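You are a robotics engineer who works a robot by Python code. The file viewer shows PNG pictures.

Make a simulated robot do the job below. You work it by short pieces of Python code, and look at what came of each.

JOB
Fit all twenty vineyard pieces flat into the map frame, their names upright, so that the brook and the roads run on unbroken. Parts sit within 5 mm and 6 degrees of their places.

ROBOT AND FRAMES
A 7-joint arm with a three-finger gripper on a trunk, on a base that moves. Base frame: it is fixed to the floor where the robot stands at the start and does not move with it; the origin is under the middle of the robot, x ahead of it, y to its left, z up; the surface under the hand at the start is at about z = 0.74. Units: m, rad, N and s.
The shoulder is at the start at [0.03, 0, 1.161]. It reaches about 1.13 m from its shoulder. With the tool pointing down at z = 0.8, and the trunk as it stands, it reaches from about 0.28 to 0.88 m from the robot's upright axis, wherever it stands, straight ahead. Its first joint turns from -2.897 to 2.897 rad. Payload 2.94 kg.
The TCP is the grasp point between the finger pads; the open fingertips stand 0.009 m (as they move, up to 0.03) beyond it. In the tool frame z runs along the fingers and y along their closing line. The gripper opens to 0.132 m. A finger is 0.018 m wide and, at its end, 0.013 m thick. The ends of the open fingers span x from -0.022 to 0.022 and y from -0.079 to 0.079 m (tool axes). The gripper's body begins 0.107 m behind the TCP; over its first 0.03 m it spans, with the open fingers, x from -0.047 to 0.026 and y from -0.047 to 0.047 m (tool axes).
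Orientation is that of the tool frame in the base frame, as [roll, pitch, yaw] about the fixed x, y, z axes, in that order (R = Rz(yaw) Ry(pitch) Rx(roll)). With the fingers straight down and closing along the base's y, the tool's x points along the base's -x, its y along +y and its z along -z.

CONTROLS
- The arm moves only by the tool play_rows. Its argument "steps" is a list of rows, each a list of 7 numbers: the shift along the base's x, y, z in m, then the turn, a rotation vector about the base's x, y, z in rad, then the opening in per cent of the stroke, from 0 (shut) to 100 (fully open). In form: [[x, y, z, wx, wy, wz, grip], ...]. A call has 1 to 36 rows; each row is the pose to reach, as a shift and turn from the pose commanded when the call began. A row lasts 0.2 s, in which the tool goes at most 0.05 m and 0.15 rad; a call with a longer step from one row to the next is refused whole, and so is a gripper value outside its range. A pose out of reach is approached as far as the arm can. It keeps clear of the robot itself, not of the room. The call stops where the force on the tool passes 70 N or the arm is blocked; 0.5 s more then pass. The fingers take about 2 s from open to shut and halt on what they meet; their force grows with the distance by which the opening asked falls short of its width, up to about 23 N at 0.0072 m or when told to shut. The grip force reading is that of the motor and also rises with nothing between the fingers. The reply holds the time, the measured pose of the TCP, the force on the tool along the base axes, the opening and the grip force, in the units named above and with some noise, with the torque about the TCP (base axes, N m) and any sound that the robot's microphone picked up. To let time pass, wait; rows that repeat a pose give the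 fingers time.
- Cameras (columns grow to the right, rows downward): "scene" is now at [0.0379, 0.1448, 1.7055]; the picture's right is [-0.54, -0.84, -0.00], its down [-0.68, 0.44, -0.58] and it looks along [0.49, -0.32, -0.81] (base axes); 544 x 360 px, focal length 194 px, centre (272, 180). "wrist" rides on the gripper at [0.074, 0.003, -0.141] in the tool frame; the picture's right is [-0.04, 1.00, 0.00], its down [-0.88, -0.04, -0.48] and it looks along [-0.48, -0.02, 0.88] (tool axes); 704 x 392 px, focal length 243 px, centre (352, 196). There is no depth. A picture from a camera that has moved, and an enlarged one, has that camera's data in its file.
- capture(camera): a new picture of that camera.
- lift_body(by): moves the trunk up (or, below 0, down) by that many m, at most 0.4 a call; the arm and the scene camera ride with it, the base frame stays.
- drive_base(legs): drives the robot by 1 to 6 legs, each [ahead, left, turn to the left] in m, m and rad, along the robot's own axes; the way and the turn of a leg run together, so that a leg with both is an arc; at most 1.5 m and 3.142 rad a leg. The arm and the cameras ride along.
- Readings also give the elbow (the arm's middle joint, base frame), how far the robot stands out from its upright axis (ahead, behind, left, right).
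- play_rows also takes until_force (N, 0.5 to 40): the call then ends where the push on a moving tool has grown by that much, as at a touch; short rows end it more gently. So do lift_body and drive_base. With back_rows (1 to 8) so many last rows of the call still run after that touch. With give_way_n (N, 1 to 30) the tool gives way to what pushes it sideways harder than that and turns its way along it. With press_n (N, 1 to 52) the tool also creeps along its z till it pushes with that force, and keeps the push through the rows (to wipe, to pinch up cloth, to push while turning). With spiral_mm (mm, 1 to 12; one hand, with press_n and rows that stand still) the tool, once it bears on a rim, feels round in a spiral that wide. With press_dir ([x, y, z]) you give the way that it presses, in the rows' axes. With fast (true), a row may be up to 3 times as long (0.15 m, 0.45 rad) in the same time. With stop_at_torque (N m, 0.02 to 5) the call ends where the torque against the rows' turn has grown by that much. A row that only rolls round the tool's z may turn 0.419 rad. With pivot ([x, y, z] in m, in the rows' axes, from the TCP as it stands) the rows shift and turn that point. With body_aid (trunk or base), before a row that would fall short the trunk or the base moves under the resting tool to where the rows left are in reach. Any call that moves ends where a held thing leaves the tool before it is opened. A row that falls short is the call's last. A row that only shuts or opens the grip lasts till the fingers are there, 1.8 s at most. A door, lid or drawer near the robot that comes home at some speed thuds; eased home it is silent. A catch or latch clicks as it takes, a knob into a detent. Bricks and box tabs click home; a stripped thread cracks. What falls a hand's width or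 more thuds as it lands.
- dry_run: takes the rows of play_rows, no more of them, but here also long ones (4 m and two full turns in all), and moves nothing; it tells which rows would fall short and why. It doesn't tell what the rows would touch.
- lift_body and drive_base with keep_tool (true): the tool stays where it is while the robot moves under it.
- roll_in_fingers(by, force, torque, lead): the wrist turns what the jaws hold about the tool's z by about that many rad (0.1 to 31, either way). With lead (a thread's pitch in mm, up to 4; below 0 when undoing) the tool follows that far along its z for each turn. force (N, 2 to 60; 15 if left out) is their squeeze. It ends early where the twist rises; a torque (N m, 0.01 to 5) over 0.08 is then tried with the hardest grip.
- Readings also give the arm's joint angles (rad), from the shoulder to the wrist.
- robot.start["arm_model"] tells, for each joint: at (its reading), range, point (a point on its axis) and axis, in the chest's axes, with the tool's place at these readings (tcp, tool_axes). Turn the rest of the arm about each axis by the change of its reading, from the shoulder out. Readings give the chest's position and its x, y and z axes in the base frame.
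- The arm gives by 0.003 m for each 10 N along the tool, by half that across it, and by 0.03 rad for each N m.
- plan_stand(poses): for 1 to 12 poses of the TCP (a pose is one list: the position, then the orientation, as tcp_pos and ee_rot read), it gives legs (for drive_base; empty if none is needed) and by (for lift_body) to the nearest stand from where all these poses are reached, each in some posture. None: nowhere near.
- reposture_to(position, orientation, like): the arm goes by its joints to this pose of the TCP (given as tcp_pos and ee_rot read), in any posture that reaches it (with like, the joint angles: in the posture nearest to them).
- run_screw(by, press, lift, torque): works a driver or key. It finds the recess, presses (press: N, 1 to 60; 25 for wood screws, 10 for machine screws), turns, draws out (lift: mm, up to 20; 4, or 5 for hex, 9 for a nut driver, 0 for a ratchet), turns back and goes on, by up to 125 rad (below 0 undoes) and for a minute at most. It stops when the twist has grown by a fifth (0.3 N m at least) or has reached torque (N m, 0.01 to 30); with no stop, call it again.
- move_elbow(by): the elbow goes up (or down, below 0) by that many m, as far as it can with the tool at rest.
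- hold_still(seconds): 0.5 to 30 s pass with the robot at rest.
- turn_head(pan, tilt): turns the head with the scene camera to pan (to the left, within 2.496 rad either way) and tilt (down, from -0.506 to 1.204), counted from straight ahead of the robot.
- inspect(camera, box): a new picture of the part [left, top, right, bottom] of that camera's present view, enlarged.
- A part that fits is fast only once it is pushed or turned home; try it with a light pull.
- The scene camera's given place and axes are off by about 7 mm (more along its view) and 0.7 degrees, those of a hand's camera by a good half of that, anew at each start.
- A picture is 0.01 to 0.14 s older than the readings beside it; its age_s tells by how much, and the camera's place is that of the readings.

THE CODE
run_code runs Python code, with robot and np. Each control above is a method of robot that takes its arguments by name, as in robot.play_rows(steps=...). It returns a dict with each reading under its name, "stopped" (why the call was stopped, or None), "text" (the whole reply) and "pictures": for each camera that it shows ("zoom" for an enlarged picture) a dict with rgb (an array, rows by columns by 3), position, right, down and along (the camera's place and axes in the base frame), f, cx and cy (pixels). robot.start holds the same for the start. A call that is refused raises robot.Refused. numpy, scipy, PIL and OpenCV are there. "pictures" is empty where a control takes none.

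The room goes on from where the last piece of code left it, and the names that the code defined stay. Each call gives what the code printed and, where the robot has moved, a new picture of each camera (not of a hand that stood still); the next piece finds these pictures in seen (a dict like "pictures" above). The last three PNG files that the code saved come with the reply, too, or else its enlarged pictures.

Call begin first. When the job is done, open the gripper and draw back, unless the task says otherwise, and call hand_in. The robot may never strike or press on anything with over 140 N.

Request:
begin()

```text
The code runs in /workdir/runs/start0.
time_s: 0.0
tcp_pos: [0.1843, -0.4149, 1.019]
ee_rot: [-3.141, -0.002, -3.141]
force: [-0.3, -0.4, -0.2]
ft_torque: [0.0, -0.02, 0.02]
gripper_width: 0.1319
gripper_force: 0.0
joint angles: [1.218, -0.089, 0.593, 1.876, 0.0, 0.763, -1.218]
elbow: [0.0718, -0.1155, 1.5604]
trunk travel left (down, up): [-0.225, 0.315]
robot x, y, heading: [-0.0027, -0.0024, 0.001]
stands out: [0.27, 0.27, 0.27, 0.503]
chest position: [0.0023, -0.0016, 1.1609]
chest axes: [[1.0, 0.0, -0.0015], [0.0, 1.0, 0.0017], [0.0015, -0.0017, 1.0]]
head pan, tilt: [-0.574, 0.944]
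at 0 s; pictures: scene, wrist
```

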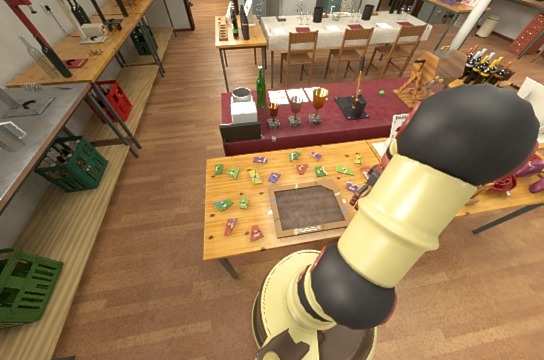

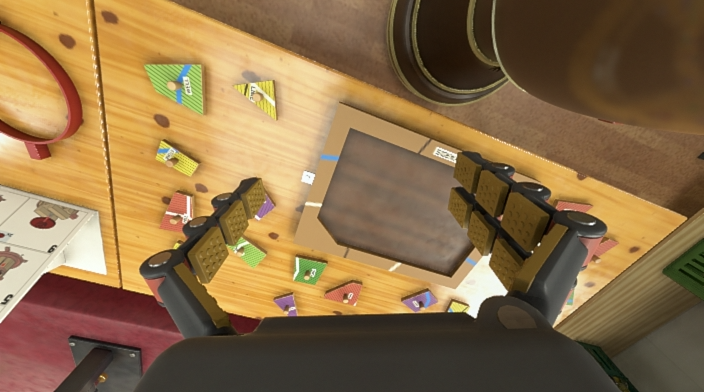

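```python
import pprint
print({k:v for k,v in robot.start.items() if k not in('pictures','text')})
for c,p in robot.start['pictures'].items():
    print(c,{k:v for k,v in p.items() if k!='rgb'})
r=robot.inspect(camera='scene',box=[190,130,400,270])
print(r['text'])
print({k:v for k,v in r['pictures']['zoom'].items() if k!='rgb'}, r['pictures']['zoom']['rgb'].shape)
```

```text
{'stopped': None, 'time_s': 0.0, 'tcp_pos': [0.1843, -0.4149, 1.019], 'ee_rot': [-3.141, -0.002, -3.141], 'force': [-0.3, -0.4, -0.2], 'ft_torque': [0.0, -0.02, 0.02], 'gripper_width': 0.1319, 'gripper_force': 0.0, 'joint angles': [1.218, -0.089, 0.593, 1.876, 0.0, 0.763, -1.218], 'elbow': [0.0718, -0.1155, 1.5604], 'trunk travel left (down, up)': [-0.225, 0.315], 'robot x, y, heading': [-0.0027, -0.0024, 0.001], 'stands out': [0.27, 0.27, 0.27, 0.503], 'chest position': [0.0023, -0.0016, 1.1609], 'chest axes': [[1.0, 0.0, -0.0015], [0.0, 1.0, 0.0017], [0.0015, -0.0017, 1.0]], 'head pan, tilt': [-0.574, 0.944], 'arm_model': {'at': [1.21754, -0.08919, 0.59271, 1.87553, 0.00017, 0.76184, -1.21772], 'range': [[-2.86234, 2.86234], [-1.46608, 2.05949], [-0.45379, 1.65806], [0.03491, 2.56563], [-2.86234, 2.86234], [-2.00713, 2.00713], [-3.00197, 3.00197]], 'point': [[0.0285, 0.0017, -0.1769], [0.0283, 0.002, 0.0011], [0.021, 0.0211, 0.2238], [0.0707, -0.114, 0.3999], [0.1128, -0.2279, 0.3334], [0.1802, -0.4102, 0.1308], [0.1803, -0.4104, 0.0608]], 'axis': [[0.0015, -0.0017, -1.0], [0.9382, 0.346, 0.0008], [0.9382, 0.346, 0.0008], [0.9382, 0.346, 0.0008], [0.2401, -0.6494, -0.7216], [0.9383, 0.3459, 0.0009], [0.0019, -0.0024, -1.0]], 'slides': [False, False, False, False, False, False, False], 'tcp': [0.1807, -0.4108, -0.1372], 'tool_axes': [[-1.0, 0.0, -0.0019], [0.0, 1.0, -0.0024], [0.0019, -0.0024, -1.0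]]}}
scene {'position': array([0.0379, 0.1448, 1.7055]), 'right': array([-5.429e-01, -8.398e-01, -6.000e-04]), 'down': array([-0.6814,  0.441 , -0.5842]), 'along': array([ 0.4909, -0.3167, -0.8116]), 'f': 194.4, 'cx': 272.0, 'cy': 180.0, 'age_s': 0.098}
wrist {'position': array([ 0.1092, -0.412 ,  1.1624]), 'right': array([4.300e-02, 9.991e-01, 2.000e-04]), 'down': array([ 0.8794, -0.038 ,  0.4746]), 'along': array([ 0.4742, -0.0202, -0.8802]), 'f': 243.0, 'cx': 352.0, 'cy': 196.0, 'age_s': 0.099}
2.57 times; it has an f, cx and cy of its own
{'position': array([0.0379, 0.1448, 1.7055]), 'right': array([-5.429e-01, -8.398e-01, -6.000e-04]), 'down': array([-0.6814,  0.441 , -0.5842]), 'along': array([ 0.4909, -0.3167, -0.8116]), 'f': 499.9, 'cx': 212.9, 'cy': 128.6, 'age_s': 0.098} (360, 544, 3)
at 0 s; pictures: 002_zoom.png
```

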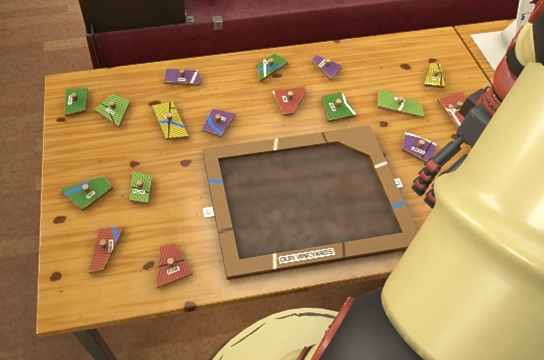

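```python
import numpy as np, cv2, pickle, os
from PIL import Image
from scipy.spatial.transform import Rotation as Rot
np.set_printoptions(precision=4,suppress=True,linewidth=160)
def ray(p,u,v):
    u=np.asarray(u,float);v=np.asarray(v,float)
    return p['along']+((u-p['cx'])/p['f'])[...,None]*p['right']+((v-p['cy'])/p['f'])[...,None]*p['down']
def px2w(p,u,v,z):
    d=ray(p,u,v); t=(z-p['position'][2])/d[...,2]
    return p['position']+t[...,None]*d
def w2px(p,X):
    d=np.asarray(X,float)-p['position']; zz=d@p['along']
    return np.stack([p['cx']+p['f']*(d@p['right'])/zz,p['cy']+p['f']*(d@p['down'])/zz],-1)
def save(name,img): Image.fromarray(np.ascontiguousarray(img).astype(np.uint8)).save(name)
z=r['pictures']['zoom']
for n,(u,v) in dict(fTL=(203,150),fTR=(369,126),fBL=(226,279),fBR=(413,245),tTL=(46,75),tBL=(37,333),tTR=(455,27)).items():
    print(n,px2w(z,u,v,0.74))
w=robot.start['pictures']['wrist']
for n,(u,v) in dict(a=(341,102),b=(295,243),c=(455,291),tc=(686,217),p1=(176,88),p2=(260,97),p3=(176,156),p4=(178,210)).items():
    print(n,px2w(w,u,v,0.74))
r=robot.inspect(camera='wrist',box=[130,40,370,174])
r=robot.inspect(camera='scene',box=[330,70,544,250])
r=robot.inspect(camera='wrist',box=[0,150,240,330])
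```

```text
fTL [ 0.5832 -0.1797  0.74  ]
fTR [ 0.4258 -0.5491  0.74  ]
fBL [ 0.3035 -0.0567  0.74  ]
fBR [ 0.155  -0.4156  0.74  ]
tTL [0.9988 0.037  0.74  ]
tBL [0.4087 0.2911 0.74  ]
tTR [ 0.5483 -0.9877  0.74  ]
a [ 0.1616 -0.4321  0.74  ]
b [ 0.449  -0.5523  0.74  ]
c [ 0.6177 -0.1758  0.74  ]
tc [0.416  0.2676 0.74  ]
p1 [ 0.1294 -0.6934  0.74  ]
p2 [ 0.1484 -0.5627  0.74  ]
p3 [ 0.2407 -0.7371  0.74  ]
p4 [ 0.3539 -0.7774  0.74  ]
at 0 s; pictures: 003_zoom.png, 004_zoom.png, 005_zoom.png
```

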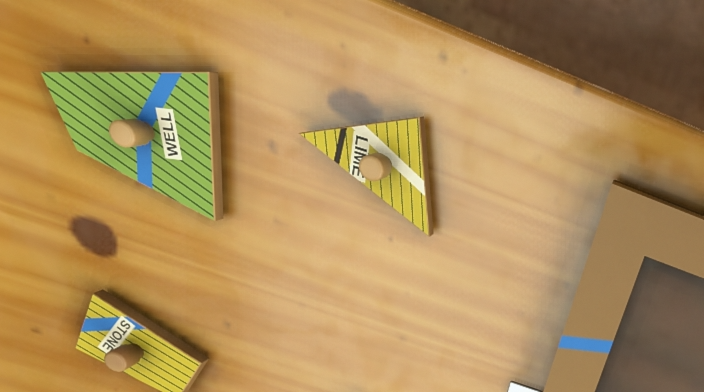

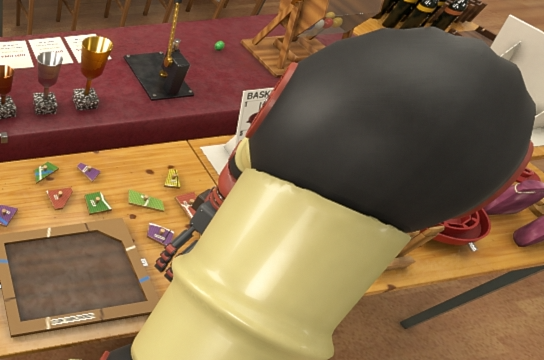

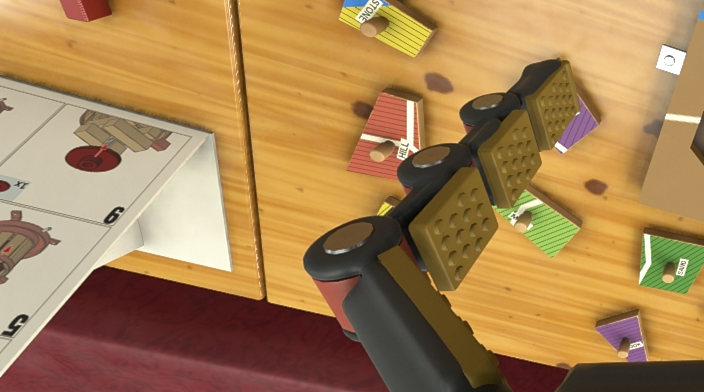

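```python
import time
H0=np.radians(-23.7)
S={'last':robot.start,'grip':100.}
def Rof(r): return Rot.from_euler('xyz',r['ee_rot'])
def Rdown(h): return Rot.from_euler('z',h)*Rot.from_matrix(np.diag([-1.,1,-1]))
def uv2xy(u,v): return np.array([v*np.cos(H0)+u*np.sin(H0), v*np.sin(H0)-u*np.cos(H0)])
def xy2uv(p): p=np.asarray(p); return np.stack([p[...,0]*np.sin(H0)-p[...,1]*np.cos(H0),p[...,0]*np.cos(H0)+p[...,1]*np.sin(H0)],-1)
z=robot.inspect(camera='scene',box=[190,130,400,270])['pictures']['zoom']
for (u,v) in [(76,100),(112,108),(182,76),(170,118),(218,122),(271,66),(326,66),(290,99),(337,106),(400,102),(434,73),(455,106),(420,147),(87,191),(140,186),(105,248),(173,266)]:
    p=px2w(z,u,v,0.745); print((u,v),p,xy2uv(p),np.hypot(*p[:2]).round(3))
for i in range(5):
    r=robot.hold_still(seconds=0.5); print(r['tcp_pos'],r['ee_rot'],r['force'],r['joint angles'],r['robot x, y, heading'])
print(r['text'])
```

```text
(76, 100) [0.8756 0.0066 0.745 ] [-0.358   0.7991] 0.876
(112, 108) [ 0.8046 -0.0569  0.745 ] [-0.2713  0.7597] 0.807
(182, 76) [ 0.8013 -0.2537  0.745 ] [-0.0898  0.8357] 0.84
(170, 118) [ 0.7013 -0.1605  0.745 ] [-0.1349  0.7066] 0.719
(218, 122) [ 0.6286 -0.2508  0.745 ] [-0.023   0.6764] 0.677
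(271, 66) [ 0.7053 -0.4659  0.745 ] [0.1431 0.833 ] 0.845
(326, 66) [ 0.6275 -0.586   0.745 ] [0.2843 0.8101] 0.859
(290, 99) [ 0.591 -0.439  0.745] [0.1644 0.7176] 0.736
(337, 106) [ 0.5111 -0.5219  0.745 ] [0.2724 0.6778] 0.731
(400, 102) [ 0.4365 -0.6604  0.745 ] [0.4292 0.6651] 0.792
(434, 73) [ 0.4579 -0.8032  0.745 ] [0.5514 0.7421] 0.925
(455, 106) [ 0.3543 -0.7642  0.745 ] [0.5573 0.6316] 0.842
(420, 147) [ 0.3156 -0.6025  0.745 ] [0.4249 0.5311] 0.68
(87, 191) [0.6272 0.0903 0.745 ] [-0.3348  0.538 ] 0.634
(140, 186) [ 0.5756 -0.0122  0.745 ] [-0.2202  0.5319] 0.576
(105, 248) [0.4877 0.1144 0.745 ] [-0.3008  0.4006] 0.501
(173, 266) [0.3807 0.0179 0.745 ] [-0.1694  0.3414] 0.381
[0.1844, -0.415, 1.0191] [-3.141, -0.002, -3.141] [0.0, 0.6, 0.4] [1.216, -0.087, 0.592, 1.874, 0.0, 0.764, -1.216] [-0.0027, -0.0024, 0.001]
[0.1844, -0.4151, 1.0192] [-3.141, -0.002, -3.141] [-0.2, -0.2, -1.0] [1.216, -0.087, 0.592, 1.874, 0.0, 0.764, -1.216] [-0.0027, -0.0024, 0.001]
[0.1844, -0.4151, 1.0192] [-3.141, -0.002, -3.141] [-1.1, -0.6, -0.1] [1.216, -0.087, 0.592, 1.874, 0.0, 0.764, -1.216] [-0.0027, -0.0024, 0.001]
[0.1844, -0.4151, 1.0192] [-3.141, -0.002, -3.141] [-0.2, 0.2, -0.3] [1.216, -0.087, 0.592, 1.874, 0.0, 0.764, -1.216] [-0.0027, -0.0024, 0.001]
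[0.1844, -0.4151, 1.0192] [-3.141, -0.002, -3.141] [0.4, 0.2, 0.1] [1.216, -0.089, 0.592, 1.874, 0.0, 0.764, -1.216] [-0.0027, -0.0024, 0.001]
time_s: 2.5
tcp_pos: [0.1844, -0.4151, 1.0192]
ee_rot: [-3.141, -0.002, -3.141]
force: [0.4, 0.2, 0.1]
mean force: [0.32, -0.11, -0.32]
ft_torque: [0.0, 0.02, -0.03]
gripper_width: 0.1319
gripper_force: 0.0
joint angles: [1.216, -0.089, 0.592, 1.874, 0.0, 0.764, -1.216]
elbow: [0.0718, -0.1155, 1.5604]
trunk travel left (down, up): [-0.225, 0.315]
robot x, y, heading: [-0.0027, -0.0024, 0.001]
stands out: [0.27, 0.27, 0.27, 0.503]
chest position: [0.0023, -0.0016, 1.1609]
chest axes: [[1.0, 0.0, -0.0015], [0.0, 1.0, 0.0017], [0.0015, -0.0017, 1.0]]
head pan, tilt: [-0.574, 0.944]
at 3 s; pictures: scene, wrist, 006_zoom.png
```

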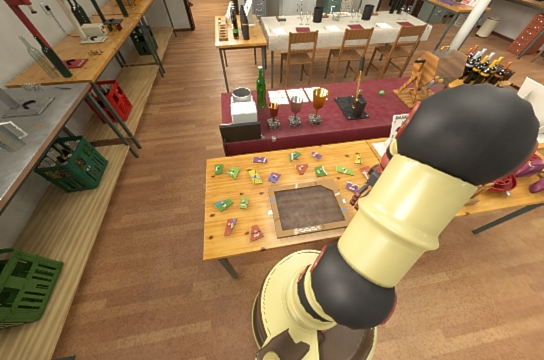

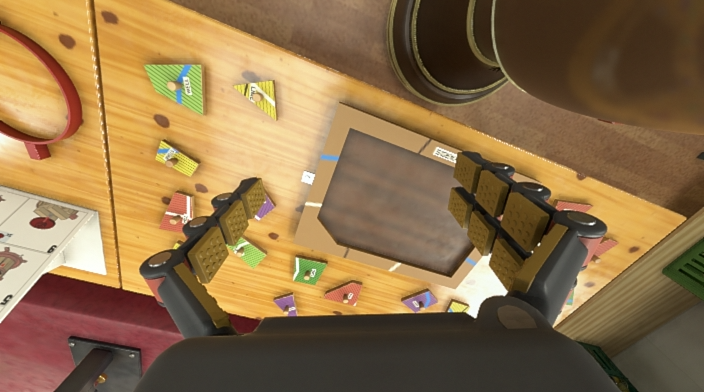

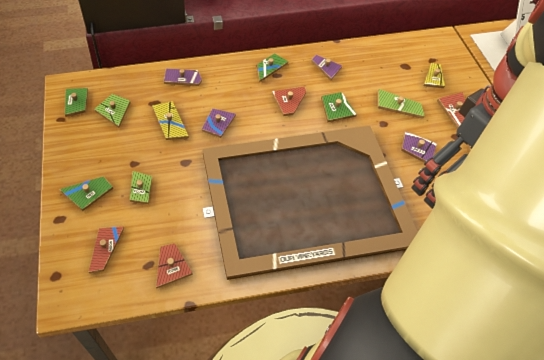

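```python
def upd(r):
    S['last']=r
    if r.get('stopped'): print('STOPPED:',r['stopped'])
    return r
def cur():
    r=S['last']; return np.array(r['tcp_pos']),Rof(r)
def mkrows(dp,dr,g,step=0.04,astep=0.12,hold=0):
    n=int(max(1,np.ceil(np.linalg.norm(dp)/step),np.ceil(np.linalg.norm(dr)/astep)))
    rows=[[*(dp*(i+1)/n),*(dr*(i+1)/n),g] for i in range(n)]
    rows+= [rows[-1]]*hold
    return [[float(x) for x in r] for r in rows]
def move(p=None,R=None,g=None,step=0.04,astep=0.12,hold=1,**kw):
    if g is not None: S['grip']=float(g)
    for it in range(4):
        p0,R0=cur()
        dp=np.zeros(3) if p is None else np.asarray(p,float)-p0
        dr=np.zeros(3) if R is None else (R*R0.inv()).as_rotvec()
        rows=mkrows(dp,dr,S['grip'],step,astep,hold)
        r=upd(robot.play_rows(steps=rows[:36],**kw))
        if len(rows)<=36 or r['stopped']: break
    return r
def P(u,v,z): return np.array([*uv2xy(u,v),z])
def brief(r=None):
    r=r or S['last']
    print('t',r['time_s'],'p',r['tcp_pos'],'uv',xy2uv(np.array(r['tcp_pos'])),'rot',r['ee_rot'],'F',r['force'],'w',r['gripper_width'],r['gripper_force'],'q',r['joint angles'])
upd(r)
r=move(P(0.125,0.53,0.95),Rdown(H0)); brief(); print(r['text'])
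SHOTS=[]
def shot(box=None,cam='wrist',tag=''):
    if box is None: r=robot.capture(camera=cam); p=r['pictures'][cam]
    else: r=robot.inspect(camera=cam,box=[float(b) for b in box]); p=r['pictures']['zoom']
    p=dict(p); p['tcp']=np.array(S['last']['tcp_pos']); p['rot']=np.array(S['last']['ee_rot']); p['tag']=tag; p['box']=box; p['q']=S['last']['joint angles']; p['cam']=cam
    SHOTS.append(p); return p
p=shot([232,0,472,134])
print(robot.capture(camera='wrist').keys())
```

```text
t 4.6 p [0.4336, -0.3259, 0.9506] uv [0.1241 0.528 ] rot [3.139, 0.002, 2.727] F [0.0, -0.3, -0.4] w 0.1319 0.1 q [0.681, 0.154, 0.62, 1.679, 0.003, 0.684, -0.269]
time_s: 4.6
tcp_pos: [0.4336, -0.3259, 0.9506]
ee_rot: [3.139, 0.002, 2.727]
force: [0.0, -0.3, -0.4]
ft_torque: [0.03, -0.04, 0.03]
gripper_width: 0.1319
gripper_force: 0.1
joint angles: [0.681, 0.154, 0.62, 1.679, 0.003, 0.684, -0.269]
elbow: [0.2037, -0.1382, 1.5116]
joints allow a turn about the tool's z of: [3.142, -2.618]
trunk travel left (down, up): [-0.225, 0.315]
robot x, y, heading: [-0.0027, -0.0024, 0.001]
stands out: [0.5, 0.27, 0.27, 0.409]
chest position: [0.0032, 0.0, 1.1612]
chest axes: [[1.0, 0.0001, -0.0029], [-0.0001, 1.0, 0.0014], [0.0029, -0.0014, 1.0]]
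head pan, tilt: [-0.574, 0.944]
dict_keys(['stopped', 'text', 'taken', 'pictures'])
at 5 s; pictures: scene, wrist, 014_zoom.png
```

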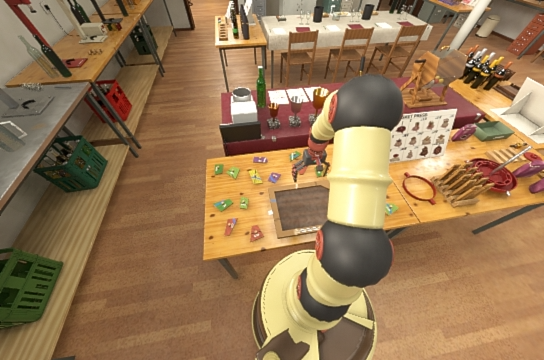

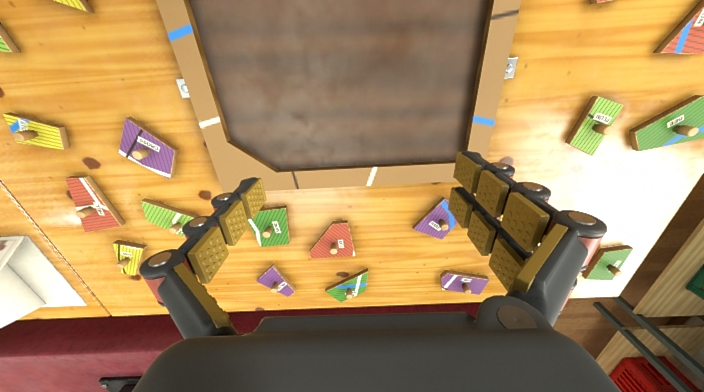

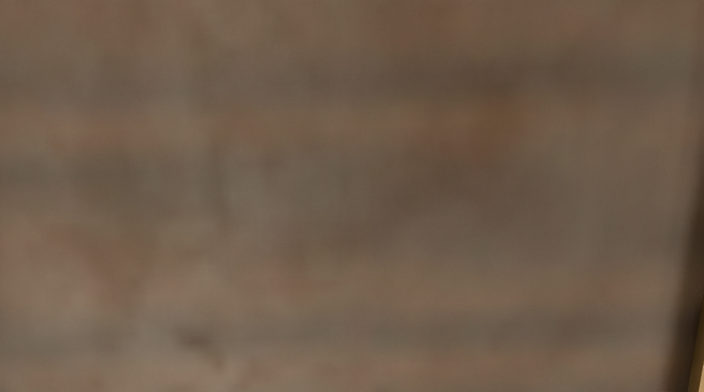

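```python
def ortho(p,u0,u1,v0,v1,z,res=0.001,interp=cv2.INTER_LINEAR):
    us=np.arange(u0,u1-1e-9,res)+res/2; vs=np.arange(v1,v0+1e-9,-res)-res/2
    U,V=np.meshgrid(us,vs)
    X=np.stack([V*np.cos(H0)+U*np.sin(H0),V*np.sin(H0)-U*np.cos(H0),np.full_like(U,z)],-1)
    q=w2px(p,X).astype(np.float32)-0.5
    im=cv2.remap(p['rgb'],q[...,0],q[...,1],interp)
    h,w=p['rgb'].shape[:2]
    m=(q[...,0]>=0)&(q[...,0]<=w-1)&(q[...,1]>=0)&(q[...,1]<=h-1)
    return im,m
surv=[]
for (u,v) in [(0.125,0.72),(-0.2,0.72),(-0.2,0.48),(0.125,0.48),(0.42,0.48),(0.42,0.66)]:
    r=move(P(u,v,0.98),Rdown(H0),hold=2); brief()
    L=[shot(tag='surv')]
    for b in [(0,0,270,150),(217,0,487,150),(434,0,704,150),(217,150,487,300)]:
        L.append(shot(b,tag='surv'))
    surv.append(L)
acc=None
best=None
for L in surv:
    for p in L[1:4]:
        im,m=ortho(p,-0.45,0.70,0.24,0.92,0.748,0.001)
        us=np.arange(-0.45,0.70-1e-9,0.001); vs=np.arange(0.92,0.24+1e-9,-0.001); U,V=np.meshgrid(us,vs)
        c=xy2uv(p['position']); d=np.hypot(U-c[0],V-c[1]); d[~m]=9
        if acc is None: acc=np.zeros_like(im); best=np.full(d.shape,8.)
        k=d<best; acc[k]=im[k]; best[k]=d[k]
save('mosaic.png',acc)
```

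```text
t 7.2 p [0.6103, -0.404, 0.9817] uv [0.1246 0.7212] rot [3.141, 0.0, 2.727] F [-1.1, -0.7, 0.4] w 0.1319 0.1 q [0.609, 0.571, 0.405, 1.159, 0.002, 1.0, -0.195]
t 10.7 p [0.7385, -0.1076, 0.982] uv [-0.1983  0.7195] rot [3.141, 0.0, 2.727] F [-0.4, -0.1, -0.4] w 0.1319 0.1 q [0.152, 0.599, 0.391, 1.127, 0.0, 1.019, 0.264]
t 13.3 p [0.5206, -0.0074, 0.979] uv [-0.2025  0.4797] rot [-3.14, 0.0, 2.726] F [0.8, 0.1, -0.5] w 0.1319 0.1 q [0.017, 0.051, 0.616, 1.756, 0.0, 0.714, 0.398]
t 16.4 p [0.3878, -0.3093, 0.9796] uv [0.1273 0.4794] rot [-3.141, 0.0, 2.726] F [-1.0, 0.4, -0.8] w 0.1319 0.1 q [0.714, 0.019, 0.625, 1.798, 0.002, 0.696, -0.3]
t 18.9 p [0.2714, -0.578, 0.9792] uv [0.4202 0.4808] rot [3.141, -0.002, 2.734] F [-0.1, 0.1, 0.6] w 0.1319 0.1 q [1.176, 0.365, 0.503, 1.398, 0.0, 0.876, -0.771]
t 20.7 p [0.4369, -0.6502, 0.9798] uv [0.4198 0.6614] rot [3.14, -0.003, 2.726] F [-0.6, -0.3, 0.4] w 0.1319 0.0 q [1.014, 0.761, 0.309, 0.948, 0.002, 1.122, -0.599]
at 21 s; pictures: scene, wrist, mosaic.png
```

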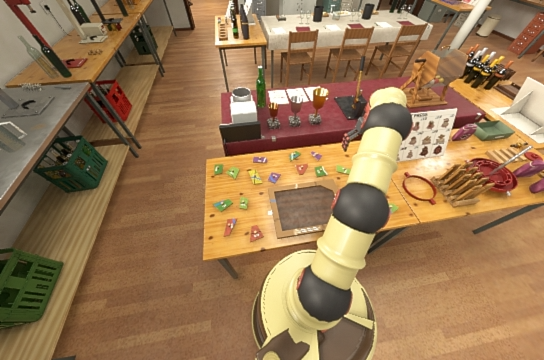

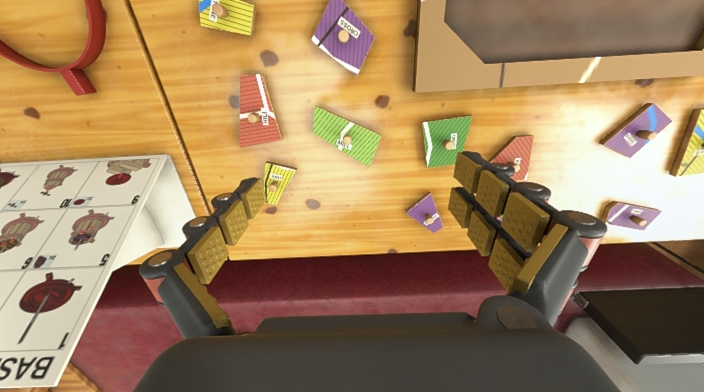

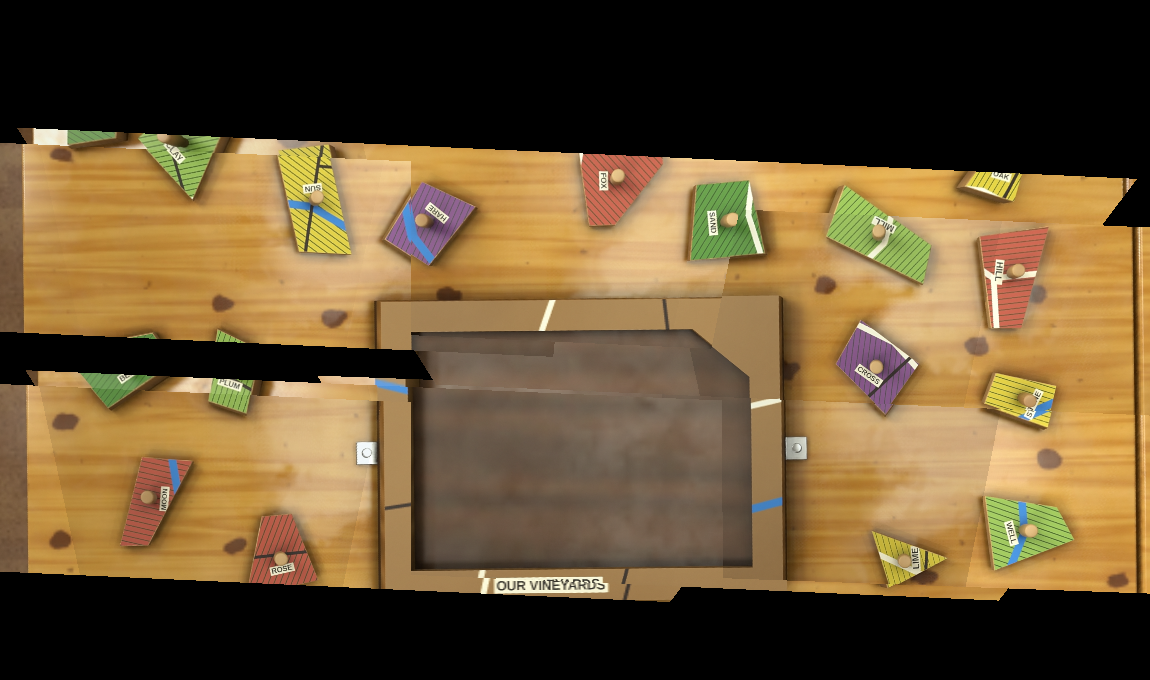

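```python
BOXES=[(0,0,270,150),(217,0,487,150),(434,0,704,150),(262,150,452,256),(262,215,442,315)]
def look(tag):
    return [shot(b,tag=tag) for b in BOXES]
cal=[]
def camover(u,v,h,z,back=0.0):
    # TCP so that the camera nadir is 'back' behind (u,v)
    xy=uv2xy(u,v)+(0.074-back)*np.array([np.cos(h),np.sin(h)])
    return np.array([*xy,z])
move(P(0.1,0.6,0.98),Rdown(H0))
for dh,z in [(0,0.93),(45,1.0),(90,0.9),(135,0.97),(170,0.92),(90,1.02),(0,0.86),(-45,0.95),(-90,0.9),(-120,1.0),(0,1.05)]:
    h=H0+np.radians(dh)
    r=move(camover(-0.12,0.62,h,z,0.05),Rdown(h),hold=3); brief()
    cal.append(look('cal'))
```

```text
t 26.1 p [0.6382, -0.1487, 0.9277] uv [-0.1204  0.6441] rot [3.141, 0.0, 2.729] F [0.3, 0.9, 0.0] w 0.1319 0.2 q [0.241, 0.417, 0.543, 1.389, 0.002, 0.789, 0.169]
t 28.2 p [0.6378, -0.1296, 0.9998] uv [-0.1377  0.6361] rot [3.141, 0.0, -2.767] F [-0.4, 0.1, -0.2] w 0.1319 0.0 q [0.213, 0.328, 0.494, 1.41, 0.0, 0.902, -0.588]
t 30.3 p [0.6275, -0.1188, 0.901] uv [-0.1434  0.6223] rot [3.139, 0.0, -1.988] F [0.7, -0.4, 1.0] w 0.1319 0.0 q [0.197, 0.407, 0.581, 1.431, 0.002, 0.721, -1.353]
t 32.5 p [0.6039, -0.1157, 0.9711] uv [-0.1368  0.5995] rot [3.14, 0.004, -1.196] F [-0.2, -0.1, 0.5] w 0.1319 0.1 q [0.204, 0.274, 0.55, 1.508, 0.005, 0.806, -2.152]
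t 34.4 p [0.5976, -0.1265, 0.9202] uv [-0.1244  0.598 ] rot [-3.136, -0.001, -0.59] F [0.3, -0.7, 0.2] w 0.1319 0.0 q [0.223, 0.319, 0.595, 1.511, 0.005, 0.709, -2.78]
t 37.5 p [0.6248, -0.1166, 1.0182] uv [-0.1444  0.619 ] rot [3.141, -0.007, -1.987] F [-0.1, -0.1, 0.0] w 0.1319 0.1 q [0.194, 0.278, 0.492, 1.452, -0.007, 0.918, -1.346]
t 41.0 p [0.637, -0.151, 0.8619] uv [-0.1178  0.644 ] rot [3.139, 0.006, 2.731] F [0.7, 0.4, 0.1] w 0.1319 0.0 q [0.246, 0.494, 0.586, 1.37, 0.005, 0.679, 0.162]
t 43.3 p [0.6244, -0.1622, 0.9504] uv [-0.1025  0.6369] rot [3.14, -0.002, 1.941] F [0.2, -0.5, 1.5] w 0.1319 0.0 q [0.267, 0.37, 0.536, 1.421, 0.005, 0.812, 0.93]
t 45.4 p [0.6066, -0.1604, 0.8991] uv [-0.0969  0.6199] rot [-3.138, -0.004, 1.164] F [0.3, -0.1, 0.0] w 0.1319 0.1 q [0.274, 0.391, 0.588, 1.454, 0.007, 0.707, 1.7]
t 47.4 p [0.5966, -0.1542, 1.0] uv [-0.0986  0.6083] rot [-3.137, 0.002, 0.628] F [-0.4, 0.3, 0.2] w 0.1319 0.1 q [0.267, 0.255, 0.52, 1.501, 0.003, 0.866, 2.243]
t 51.6 p [0.6384, -0.15, 1.0496] uv [-0.1193  0.6449] rot [3.136, 0.003, 2.73] F [0.0, -0.6, 0.7] w 0.1319 0.1 q [0.244, 0.304, 0.445, 1.391, 0.007, 0.995, 0.164]
at 52 s; pictures: scene, wrist, 118_zoom.png, 119_zoom.png, 120_zoom.png
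```

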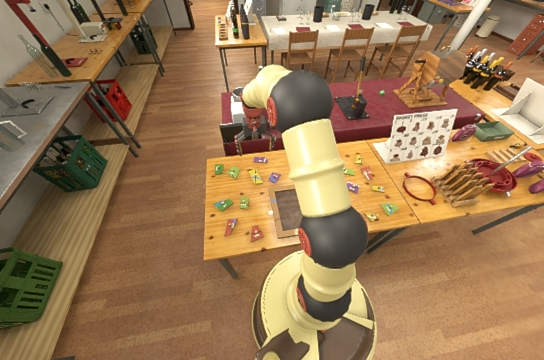

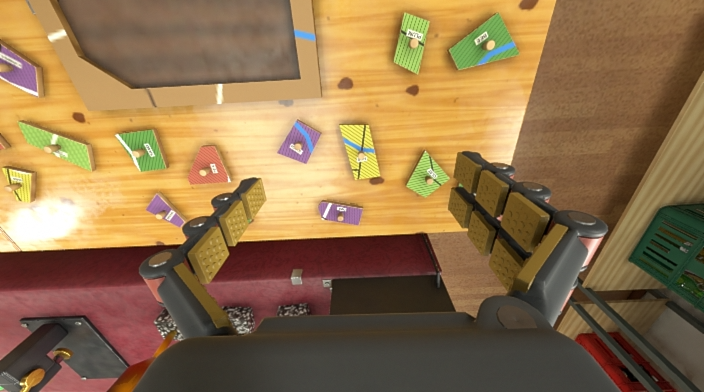

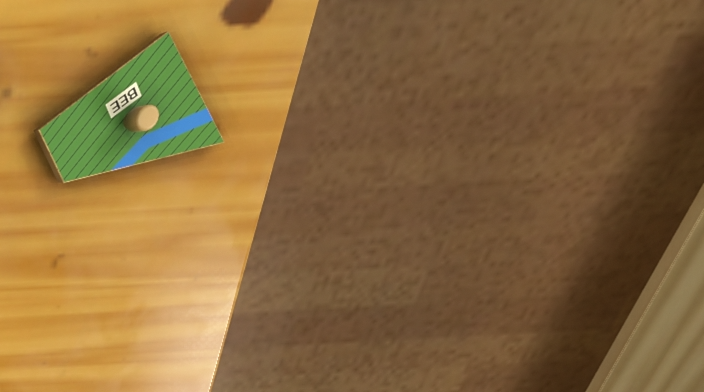

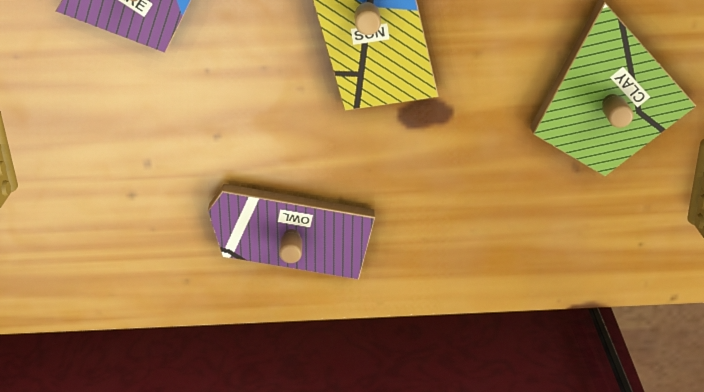

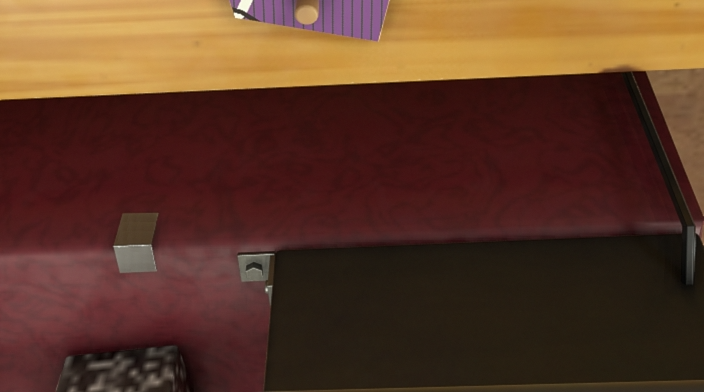

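```python
from scipy.optimize import least_squares
from scipy.sparse import lil_matrix
for L in cal[:4]:
    p=L[0]; Rt=Rot.from_euler('xyz',p['rot']); print(Rt.inv().apply(p['position']-p['tcp']),Rt.inv().apply(p['along']),Rt.inv().apply(p['right']),p['f'],p['cx'],p['cy'],p['rgb'].shape)
sift=cv2.SIFT_create(contrastThreshold=0.02)
RES=0.0004; EXT=(-0.42,0.35,0.28,0.88)
def feats(p,z=0.748):
    im,m=ortho(p,*EXT,z,RES,cv2.INTER_CUBIC)
    m=cv2.erode(m.astype(np.uint8),np.ones((15,15),np.uint8))
    k,d=sift.detectAndCompute(cv2.cvtColor(im,cv2.COLOR_RGB2GRAY),m)
    if d is None: return None
    pt=np.array([x.pt for x in k]); 
    uv=np.stack([EXT[0]+(pt[:,0]+0.5-0.25)*RES,EXT[3]-(pt[:,1]+0.5-0.25)*RES],-1)
    X=np.array([[*uv2xy(*a),z] for a in uv])
    return dict(uv=uv,px=w2px(p,X),d=d,size=np.array([x.size for x in k]),ang=np.array([x.angle for x in k]))
F=[]
for i,L in enumerate(cal):
    for p in L:
        f=feats(p)
        if f: f['view']=i; f['p']=p; F.append(f)
print(len(F),[len(f['uv']) for f in F])
```

```text
[ 0.0733  0.0029 -0.1429] [-0.4762 -0.0208  0.8792] [-0.0425  0.9991  0.0007] 633.7 917.8 511.1 (392, 704, 3)
[ 0.0745  0.0009 -0.1422] [-0.4766 -0.0228  0.8789] [-0.0422  0.9991  0.0029] 633.7 917.8 511.1 (392, 704, 3)
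[ 0.0763  0.004  -0.1402] [-0.4743 -0.0206  0.8801] [-0.0437  0.999  -0.0003] 633.7 917.8 511.1 (392, 704, 3)
[ 0.0757  0.0041 -0.1414] [-0.4747 -0.0199  0.8799] [-0.0426  0.9991 -0.0004] 633.7 917.8 511.1 (392, 704, 3)
55 [74, 294, 238, 991, 373, 1305, 1417, 631, 1270, 769, 409, 489, 280, 382, 297, 1044, 688, 381, 1200, 840, 195, 481, 244, 549, 942, 330, 1181, 554, 1776, 395, 53, 155, 212, 426, 326, 424, 462, 1073, 674, 1210, 406, 572, 381, 180, 640, 649, 1729, 470, 343, 342, 392, 1637, 709, 1757, 139]
at 52 s; pictures: none, as the robot has not moved
```

```python
for L in cal[:6]:
    print('tcp',L[0]['tcp'],L[0]['rot'])
    for p in L:
        Rc=np.stack([p['right'],p['down'],p['along']],1)
        print('   ',p['position'],p['along'],p['age_s'])
r=move(camover(-0.12,0.62,H0,0.95,0.05),Rdown(H0),hold=1); brief()
for i in range(4):
    p=robot.capture(camera='wrist')['pictures']['wrist']
    r=upd(robot.hold_still(seconds=0.5)); brief(); Rt=Rof(r)
    print(Rt.inv().apply(p['position']-r['tcp_pos']),Rt.inv().apply(p['along']),Rt.inv().apply(p['right']), r['chest position'],r['robot x, y, heading'])
print(camover(-0.12,0.62,H0,0.95,0.05),Rdown(H0).as_euler('xyz'))
```

```text
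tcp [ 0.6382 -0.1487  0.9277] [3.141 0.    2.729]
    [ 0.5722 -0.1167  1.0706] [ 0.4281 -0.2095 -0.8792] 0.089
    [ 0.5722 -0.1167  1.0706] [ 0.4281 -0.2095 -0.8792] 0.089
    [ 0.5722 -0.1167  1.0706] [ 0.4281 -0.2095 -0.8792] 0.089
    [ 0.5722 -0.1167  1.0706] [ 0.4281 -0.2095 -0.8792] 0.089
    [ 0.5722 -0.1167  1.0706] [ 0.4281 -0.2095 -0.8792] 0.089
tcp [ 0.6378 -0.1296  0.9998] [ 3.141  0.    -2.767]
    [ 0.5682 -0.1561  1.142 ] [ 0.4517  0.1537 -0.8789] 0.105
    [ 0.5682 -0.1561  1.142 ] [ 0.4517  0.1537 -0.8789] 0.105
    [ 0.5682 -0.1561  1.142 ] [ 0.4517  0.1537 -0.8789] 0.105
    [ 0.5682 -0.1561  1.142 ] [ 0.4517  0.1537 -0.8789] 0.105
    [ 0.5682 -0.1561  1.142 ] [ 0.4517  0.1537 -0.8789] 0.105
tcp [ 0.6275 -0.1188  0.901 ] [ 3.139  0.    -1.988]
    [ 0.5932 -0.1871  1.0412] [ 0.2089  0.4262 -0.8802] 0.105
    [ 0.5932 -0.1871  1.0412] [ 0.2089  0.4262 -0.8802] 0.105
    [ 0.5932 -0.1871  1.0412] [ 0.2089  0.4262 -0.8802] 0.105
    [ 0.5932 -0.1871  1.0412] [ 0.2089  0.4262 -0.8802] 0.105
    [ 0.5932 -0.1871  1.0412] [ 0.2089  0.4262 -0.8802] 0.105
tcp [ 0.6039 -0.1157  0.9711] [ 3.14   0.004 -1.196]
    [ 0.6282 -0.1881  1.1122] [-0.1579  0.4518 -0.878 ] 0.105
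    [ 0.6282 -0.1881  1.1122] [-0.1579  0.4518 -0.878 ] 0.105
    [ 0.6282 -0.1881  1.1122] [-0.1579  0.4518 -0.878 ] 0.105
    [ 0.6282 -0.1881  1.1122] [-0.1579  0.4518 -0.878 ] 0.105
    [ 0.6282 -0.1881  1.1122] [-0.1579  0.4518 -0.878 ] 0.105
tcp [ 0.5976 -0.1265  0.9202] [-3.136 -0.001 -0.59 ]
    [ 0.6559 -0.171   1.0613] [-0.383   0.2834 -0.8791] 0.104
    [ 0.6559 -0.171   1.0613] [-0.383   0.2834 -0.8791] 0.104
    [ 0.6559 -0.171   1.0613] [-0.383   0.2834 -0.8791] 0.104
    [ 0.6559 -0.171   1.0613] [-0.383   0.2834 -0.8791] 0.104
    [ 0.6559 -0.171   1.0613] [-0.383   0.2834 -0.8791] 0.104
tcp [ 0.6248 -0.1166  1.0182] [ 3.141 -0.007 -1.987]
    [ 0.5909 -0.1844  1.1596] [ 0.2075  0.4222 -0.8824] 0.104
    [ 0.5909 -0.1844  1.1596] [ 0.2075  0.4222 -0.8824] 0.104
    [ 0.5909 -0.1844  1.1596] [ 0.2075  0.4222 -0.8824] 0.104
    [ 0.5909 -0.1844  1.1596] [ 0.2075  0.4222 -0.8824] 0.104
    [ 0.5909 -0.1844  1.1596] [ 0.2075  0.4222 -0.8824] 0.104
t 53.1 p [0.6378, -0.1473, 0.95] uv [-0.1215  0.6432] rot [3.14, 0.003, 2.727] F [0.1, -0.6, 0.2] w 0.1319 0.1 q [0.239, 0.389, 0.525, 1.401, 0.003, 0.82, 0.173]
t 53.6 p [0.6378, -0.1474, 0.9501] uv [-0.1214  0.6433] rot [3.14, 0.003, 2.727] F [0.8, 0.0, -1.1] w 0.1319 0.1 q [0.239, 0.387, 0.525, 1.401, 0.003, 0.82, 0.173]
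[ 0.0735  0.003  -0.1422] [-0.4736 -0.0199  0.8805] [-0.0411  0.9991  0.0005] [0.0052, -0.0007, 1.1595] [-0.0027, -0.0024, 0.001]
t 54.1 p [0.6378, -0.1474, 0.9501] uv [-0.1214  0.6433] rot [3.14, 0.003, 2.727] F [0.0, 0.1, 0.3] w 0.1319 0.1 q [0.239, 0.387, 0.525, 1.401, 0.003, 0.82, 0.173]
[ 0.0736  0.0028 -0.1424] [-0.4736 -0.0198  0.8805] [-0.0414  0.9991  0.0003] [0.0052, -0.0008, 1.1595] [-0.0027, -0.0024, 0.001]
t 54.6 p [0.6378, -0.1474, 0.9501] uv [-0.1214  0.6433] rot [3.14, 0.003, 2.727] F [-0.4, -1.0, -0.1] w 0.1319 0.1 q [0.239, 0.387, 0.525, 1.401, 0.003, 0.82, 0.173]
[ 0.0735  0.0029 -0.1423] [-0.4735 -0.0199  0.8805] [-0.0414  0.9991  0.0003] [0.0053, -0.0008, 1.1595] [-0.0027, -0.0024, 0.001]
t 55.1 p [0.6379, -0.1474, 0.9501] uv [-0.1214  0.6433] rot [3.14, 0.003, 2.727] F [-0.5, 0.4, 0.2] w 0.1319 0.0 q [0.239, 0.387, 0.525, 1.401, 0.003, 0.82, 0.173]
[ 0.0736  0.0028 -0.1423] [-0.4735 -0.0199  0.8805] [-0.0414  0.9991  0.0003] [0.0052, -0.0008, 1.1595] [-0.0027, -0.0024, 0.001]
[ 0.6379 -0.149   0.95  ] [3.1416 0.     2.7279]
at 55 s; pictures: scene, wrist
```

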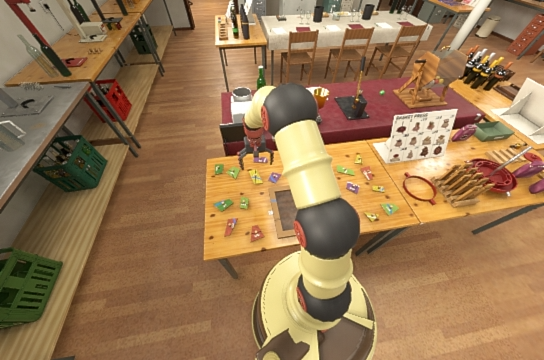

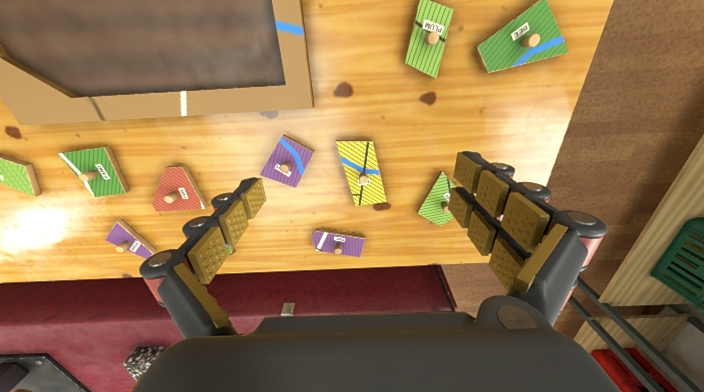

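```python
def Rcam(p):
    M=np.stack([p['right'],p['down'],p['along']],1); return Rot.from_matrix(M)
views=[L[0] for L in surv]+[L[0] for L in cal]
for p in views:
    Rt=Rot.from_euler('xyz',p['rot'])
    print(p['tcp'],p['rot'][2],Rt.inv().apply(p['position']-p['tcp'])*1000,(Rt.inv()*Rcam(p)).as_rotvec())
# matching
bf=cv2.BFMatcher()
from scipy.spatial import cKDTree
nodes=[];off=[]
for f in F: off.append(len(nodes)); nodes+= [(f['view'],id(f),i) for i in range(len(f['uv']))]
pairs=[]
for a in range(len(F)):
    for b in range(a+1,len(F)):
        A,B=F[a],F[b]
        if A['view']==B['view']: continue
        tb=cKDTree(B['uv']); nb=tb.query_ball_point(A['uv'],0.02)
        ms=[]
        for i,n in enumerate(nb):
            if len(n)<2: continue
            n=np.array(n); d=np.linalg.norm(B['d'][n]-A['d'][i],axis=1); o=np.argsort(d)
            j=n[o[0]]
            da=abs((A['ang'][i]-B['ang'][j]+180)%360-180)
            if d[o[0]]<0.6*d[o[1]] and d[o[0]]<170 and da<10 and 0.85<A['size'][i]/B['size'][j]<1.18 and A['size'][i]<20: ms.append((i,j))
        if len(ms)>=6: pairs+= [(a,i,b,j) for i,j in ms]
print(len(pairs))
```

```text
[ 0.6103 -0.404   0.9817] 2.727 [  74.5398    2.1316 -141.6988] [-0.3828 -0.4     1.5789]
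[ 0.7385 -0.1076  0.982 ] 2.727 [  73.134     3.4051 -140.498 ] [-0.3818 -0.3993  1.5789]
[ 0.5206 -0.0074  0.979 ] 2.726 [  73.8421    1.4011 -141.2024] [-0.3827 -0.3994  1.5777]
[ 0.3878 -0.3093  0.9796] 2.726 [  73.3228    2.0997 -140.7013] [-0.3838 -0.4004  1.576 ]
[ 0.2714 -0.578   0.9792] 2.734 [  74.7239    1.7075 -140.7498] [-0.3823 -0.3978  1.5772]
[ 0.4369 -0.6502  0.9798] 2.726 [  74.9953    2.5127 -141.1718] [-0.3822 -0.3993  1.576 ]
[ 0.6382 -0.1487  0.9277] 2.729 [  73.2931    2.9343 -142.8983] [-0.3828 -0.4004  1.5768]
[ 0.6378 -0.1296  0.9998] -2.767 [  74.4699    0.8881 -142.1995] [-0.3814 -0.4025  1.5758]
[ 0.6275 -0.1188  0.901 ] -1.988 [  76.3402    4.0459 -140.19  ] [-0.3817 -0.3983  1.5785]
[ 0.6039 -0.1157  0.9711] -1.196 [  75.705     4.1165 -141.3976] [-0.3824 -0.3983  1.5773]
[ 0.5976 -0.1265  0.9202] -0.59 [  73.343     3.7522 -141.0499] [-0.386  -0.3983  1.5762]
[ 0.6248 -0.1166  1.0182] -1.987 [  76.7053    3.6785 -140.8644] [-0.3836 -0.3997  1.5759]
[ 0.637  -0.151   0.8619] 2.731 [  72.6566    3.3776 -142.5302] [-0.3827 -0.4006  1.5784]
[ 0.6244 -0.1622  0.9504] 1.941 [  73.2062    3.8537 -139.6479] [-0.3796 -0.3981  1.5783]
[ 0.6066 -0.1604  0.8991] 1.164 [  72.9385    3.6993 -141.7236] [-0.3827 -0.4012  1.5787]
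[ 0.5966 -0.1542  1.    ] 0.628 [  72.8974    3.9179 -141.1656] [-0.3819 -0.4004  1.576 ]
[ 0.6384 -0.15    1.0496] 2.73 [  72.4528    3.024  -142.0033] [-0.3792 -0.3982  1.5802]
14625
at 55 s; pictures: none, as the robot has not moved
```

```python
def tracks_from(F,pairs,minv=3):
    par={}
    def find(x):
        par.setdefault(x,x)
        while par[x]!=x: par[x]=par[par[x]]; x=par[x]
        return x
    for a,i,b,j in pairs: par[find((a,i))]=find((b,j))
    G={}
    for x in list(par): G.setdefault(find(x),[]).append(x)
    T=[]
    for g in G.values():
        vs={}
        for a,i in g: vs.setdefault(F[a]['view'],[]).append((a,i))
        if len(vs)>=minv: T.append([v[0] for v in vs.values()])
    return T
T=tracks_from(F,pairs); print(len(T))
# observations as normalised coords
def mkobs(F,T):
    O=[]
    for t,tr in enumerate(T):
        for a,i in tr:
            p=F[a]['p']; q=F[a]['px'][i]
            O.append((F[a]['view'],t,(q[0]-p['cx'])/p['f'],(q[1]-p['cy'])/p['f']))
    return np.array(O)
O=mkobs(F,T); vi=O[:,0].astype(int); ti=O[:,1].astype(int); xy=O[:,2:]
def triang(Cp,Rm,vi,ti,xy,w,nT):
    d=np.einsum('nij,nj->ni',Rm[vi],np.c_[xy,np.ones(len(xy))]); d/=np.linalg.norm(d,axis=1)[:,None]
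    A=(np.eye(3)[None]-d[:,:,None]*d[:,None,:])*w[:,None,None]; b=np.einsum('nij,nj->ni',A,Cp[vi])
    AA=np.zeros((nT,3,3)); bb=np.zeros((nT,3)); np.add.at(AA,ti,A); np.add.at(bb,ti,b)
    AA+=np.eye(3)*1e-9
    X=np.linalg.solve(AA,bb[...,None])[...,0]
    c=np.einsum('nji,nj->ni',Rm[vi],X[ti]-Cp[vi])
    return X,(c[:,:2]/c[:,2:]-xy)*634
V=[L[0] for L in cal]; nV=len(V)
C0=np.array([p['position'] for p in V]); R0=Rot.concatenate([Rcam(p) for p in V])
Rt0=Rot.from_euler('xyz',[p['rot'] for p in V]); T0=np.array([p['tcp'] for p in V])
Rtc=(Rt0.inv()*R0).mean(); ttc=Rt0.inv().apply(C0-T0).mean(0)
def poses(x,mode):
    if mode=='cam': C,R=C0,R0
    else: C,R=T0+Rt0.apply(ttc),Rt0*Rtc
    C=C+R.apply(x[:3]*1e-3); R=R*Rot.from_rotvec(x[3:6]*1e-3)
    if len(x)>6:
        y=x[6:].reshape(-1,6); C=C+y[:,:3]*1e-3; R=Rot.from_rotvec(y[:,3:]*1e-3)*R
    return C,R.as_matrix()
w=np.ones(len(O))
def res(x,mode):
    X,e=triang(*poses(x,mode),vi,ti,xy,w,len(T))
    return np.r_[(e*np.sqrt(w)[:,None]).ravel(),x[6:]*0.3]
x=np.zeros(6+6*nV)
for it in range(4):
    s=least_squares(res,x,args=('cam',),loss='soft_l1',f_scale=0.5,max_nfev=15); x=s.x
    X,e=triang(*poses(x,'cam'),vi,ti,xy,w,len(T)); en=np.linalg.norm(e,axis=1)
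    w=np.where(en<[6,2,1.2,1.0][it],1,1e-4); print(np.median(en),w.mean())
print(x[:6]); print(x[6:].reshape(-1,6)); xc=x
s=least_squares(res,np.zeros(6+6*nV),args=('tcp',),loss='soft_l1',f_scale=0.5,max_nfev=25); print(s.x[:6]); print(s.x[6:].reshape(-1,6))
for mode in('cam','tcp'):
    s=least_squares(res,np.zeros(6),args=(mode,),loss='soft_l1',f_scale=0.5); X_,e=triang(*poses(s.x,mode),vi,ti,xy,w,len(T)); print(mode,s.x,np.median(np.linalg.norm(e,axis=1)))
hh,ed=np.histogram(X[:,2],np.arange(0.73,0.78,0.001)); print(list(zip(ed.round(3),hh)))
```

```text
1381
0.1889489609007323 0.840035809806835
0.15370969409198545 0.8060289747399704
0.14822900993079188 0.7966193164933135
0.14500225281713264 0.794968499257058
[ -3.8112  47.1592 -89.0344   1.453   -0.2961   0.6107]
[[ 0.4354 -0.9436 -1.4233  0.4435  0.3843  0.2579]
 [ 0.2092  0.1859  0.1534  0.9271  1.9343  0.3219]
 [-0.4309  0.9961  1.629   0.0311 -1.2853  1.6155]
 [-0.252   0.1864 -0.5297  0.5723 -1.3784 -0.6767]
 [-0.1195 -1.1001  0.4111  0.1673  0.1685  0.3496]
 [ 0.9054 -0.1629  0.5789 -0.6083  0.2178 -1.0843]
 [-0.6665 -0.9699 -0.5527  1.9596  0.6759 -0.8594]
 [ 0.4752  0.6379  0.531  -1.7073  0.529  -0.0387]
 [-0.0269  0.1431 -0.1529  0.1696 -0.2745 -0.8771]
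 [ 0.0323  0.3094 -0.0569 -0.962   0.0837 -0.3774]
 [-0.5106  0.4797 -0.4411 -0.6584 -1.2756  2.5333]]
[-3.4302 -1.5749  0.8708  1.3404 -0.87    1.7155]
[[ 0.6934 -0.4397 -0.034   0.0527 -0.7046  0.5461]
 [ 0.5494 -1.0486  0.9602 -0.7209 -0.695   0.9694]
 [-1.4092  0.4126  0.2693 -0.6109 -0.6875  0.6709]
 [ 0.2763 -0.4118 -0.5923 -0.1302 -1.3699 -0.4146]
 [-0.8177  0.3402 -0.0446 -1.0754  2.5651  1.9668]
 [ 0.0739 -0.6169  0.113   0.4541 -0.2108  0.2117]
 [-0.2775 -0.2684  0.3792  1.8226 -0.44   -2.2039]
 [ 0.9713  0.9455 -1.2932  0.8267  1.4166 -0.8893]
 [-0.1651  0.1668  0.0603 -0.4828 -0.1082 -2.5652]
 [-0.2865  0.549  -0.227  -0.0655  0.2578  0.6227]
 [ 0.214   0.2909  0.1895  0.3011  0.8778 -0.1599]]
cam [  -4.2718   70.0095 -129.1169    3.5026    6.3593  -13.6982] 1.3236046496036324
tcp [ -1.4033  -2.798    2.6656   1.007  -13.7222  20.7288] 1.6846977632659106
[(np.float64(0.73), np.int64(0)), (np.float64(0.731), np.int64(0)), (np.float64(0.732), np.int64(0)), (np.float64(0.733), np.int64(0)), (np.float64(0.734), np.int64(0)), (np.float64(0.735), np.int64(0)), (np.float64(0.736), np.int64(0)), (np.float64(0.737), np.int64(0)), (np.float64(0.738), np.int64(0)), (np.float64(0.739), np.int64(0)), (np.float64(0.74), np.int64(0)), (np.float64(0.741), np.int64(0)), (np.float64(0.742), np.int64(0)), (np.float64(0.743), np.int64(0)), (np.float64(0.744), np.int64(0)), (np.float64(0.745), np.int64(0)), (np.float64(0.746), np.int64(0)), (np.float64(0.747), np.int64(0)), (np.float64(0.748), np.int64(0)), (np.float64(0.749), np.int64(0)), (np.float64(0.75), np.int64(0)), (np.float64(0.751), np.int64(0)), (np.float64(0.752), np.int64(0)), (np.float64(0.753), np.int64(0)), (np.float64(0.754), np.int64(0)), (np.float64(0.755), np.int64(0)), (np.float64(0.756), np.int64(0)), (np.float64(0.757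), np.int64(0)), (np.float64(0.758), np.int64(0)), (np.float64(0.759), np.int64(0)), (np.float64(0.76), np.int64(0)), (np.float64(0.761), np.int64(0)), (np.float64(0.762), np.int64(0)), (np.float64(0.763), np.int64(0)), (np.float64(0.764), np.int64(0)), (np.float64(0.765), np.int64(0)), (np.float64(0.766), np.int64(0)), (np.float64(0.767), np.int64(0)), (np.float64(0.768), np.int64(0)), (np.float64(0.769), np.int64(0)), (np.float64(0.77), np.int64(0)), (np.float64(0.771), np.int64(0)), (np.float64(0.772), np.int64(0)), (np.float64(0.773), np.int64(0)), (np.float64(0.774), np.int64(0)), (np.float64(0.775), np.int64(2)), (np.float64(0.776), np.int64(0)), (np.float64(0.777), np.int64(1)), (np.float64(0.778), np.int64(0)), (np.float64(0.779), np.int64(1))]
at 55 s; pictures: none, as the robot has not moved
```

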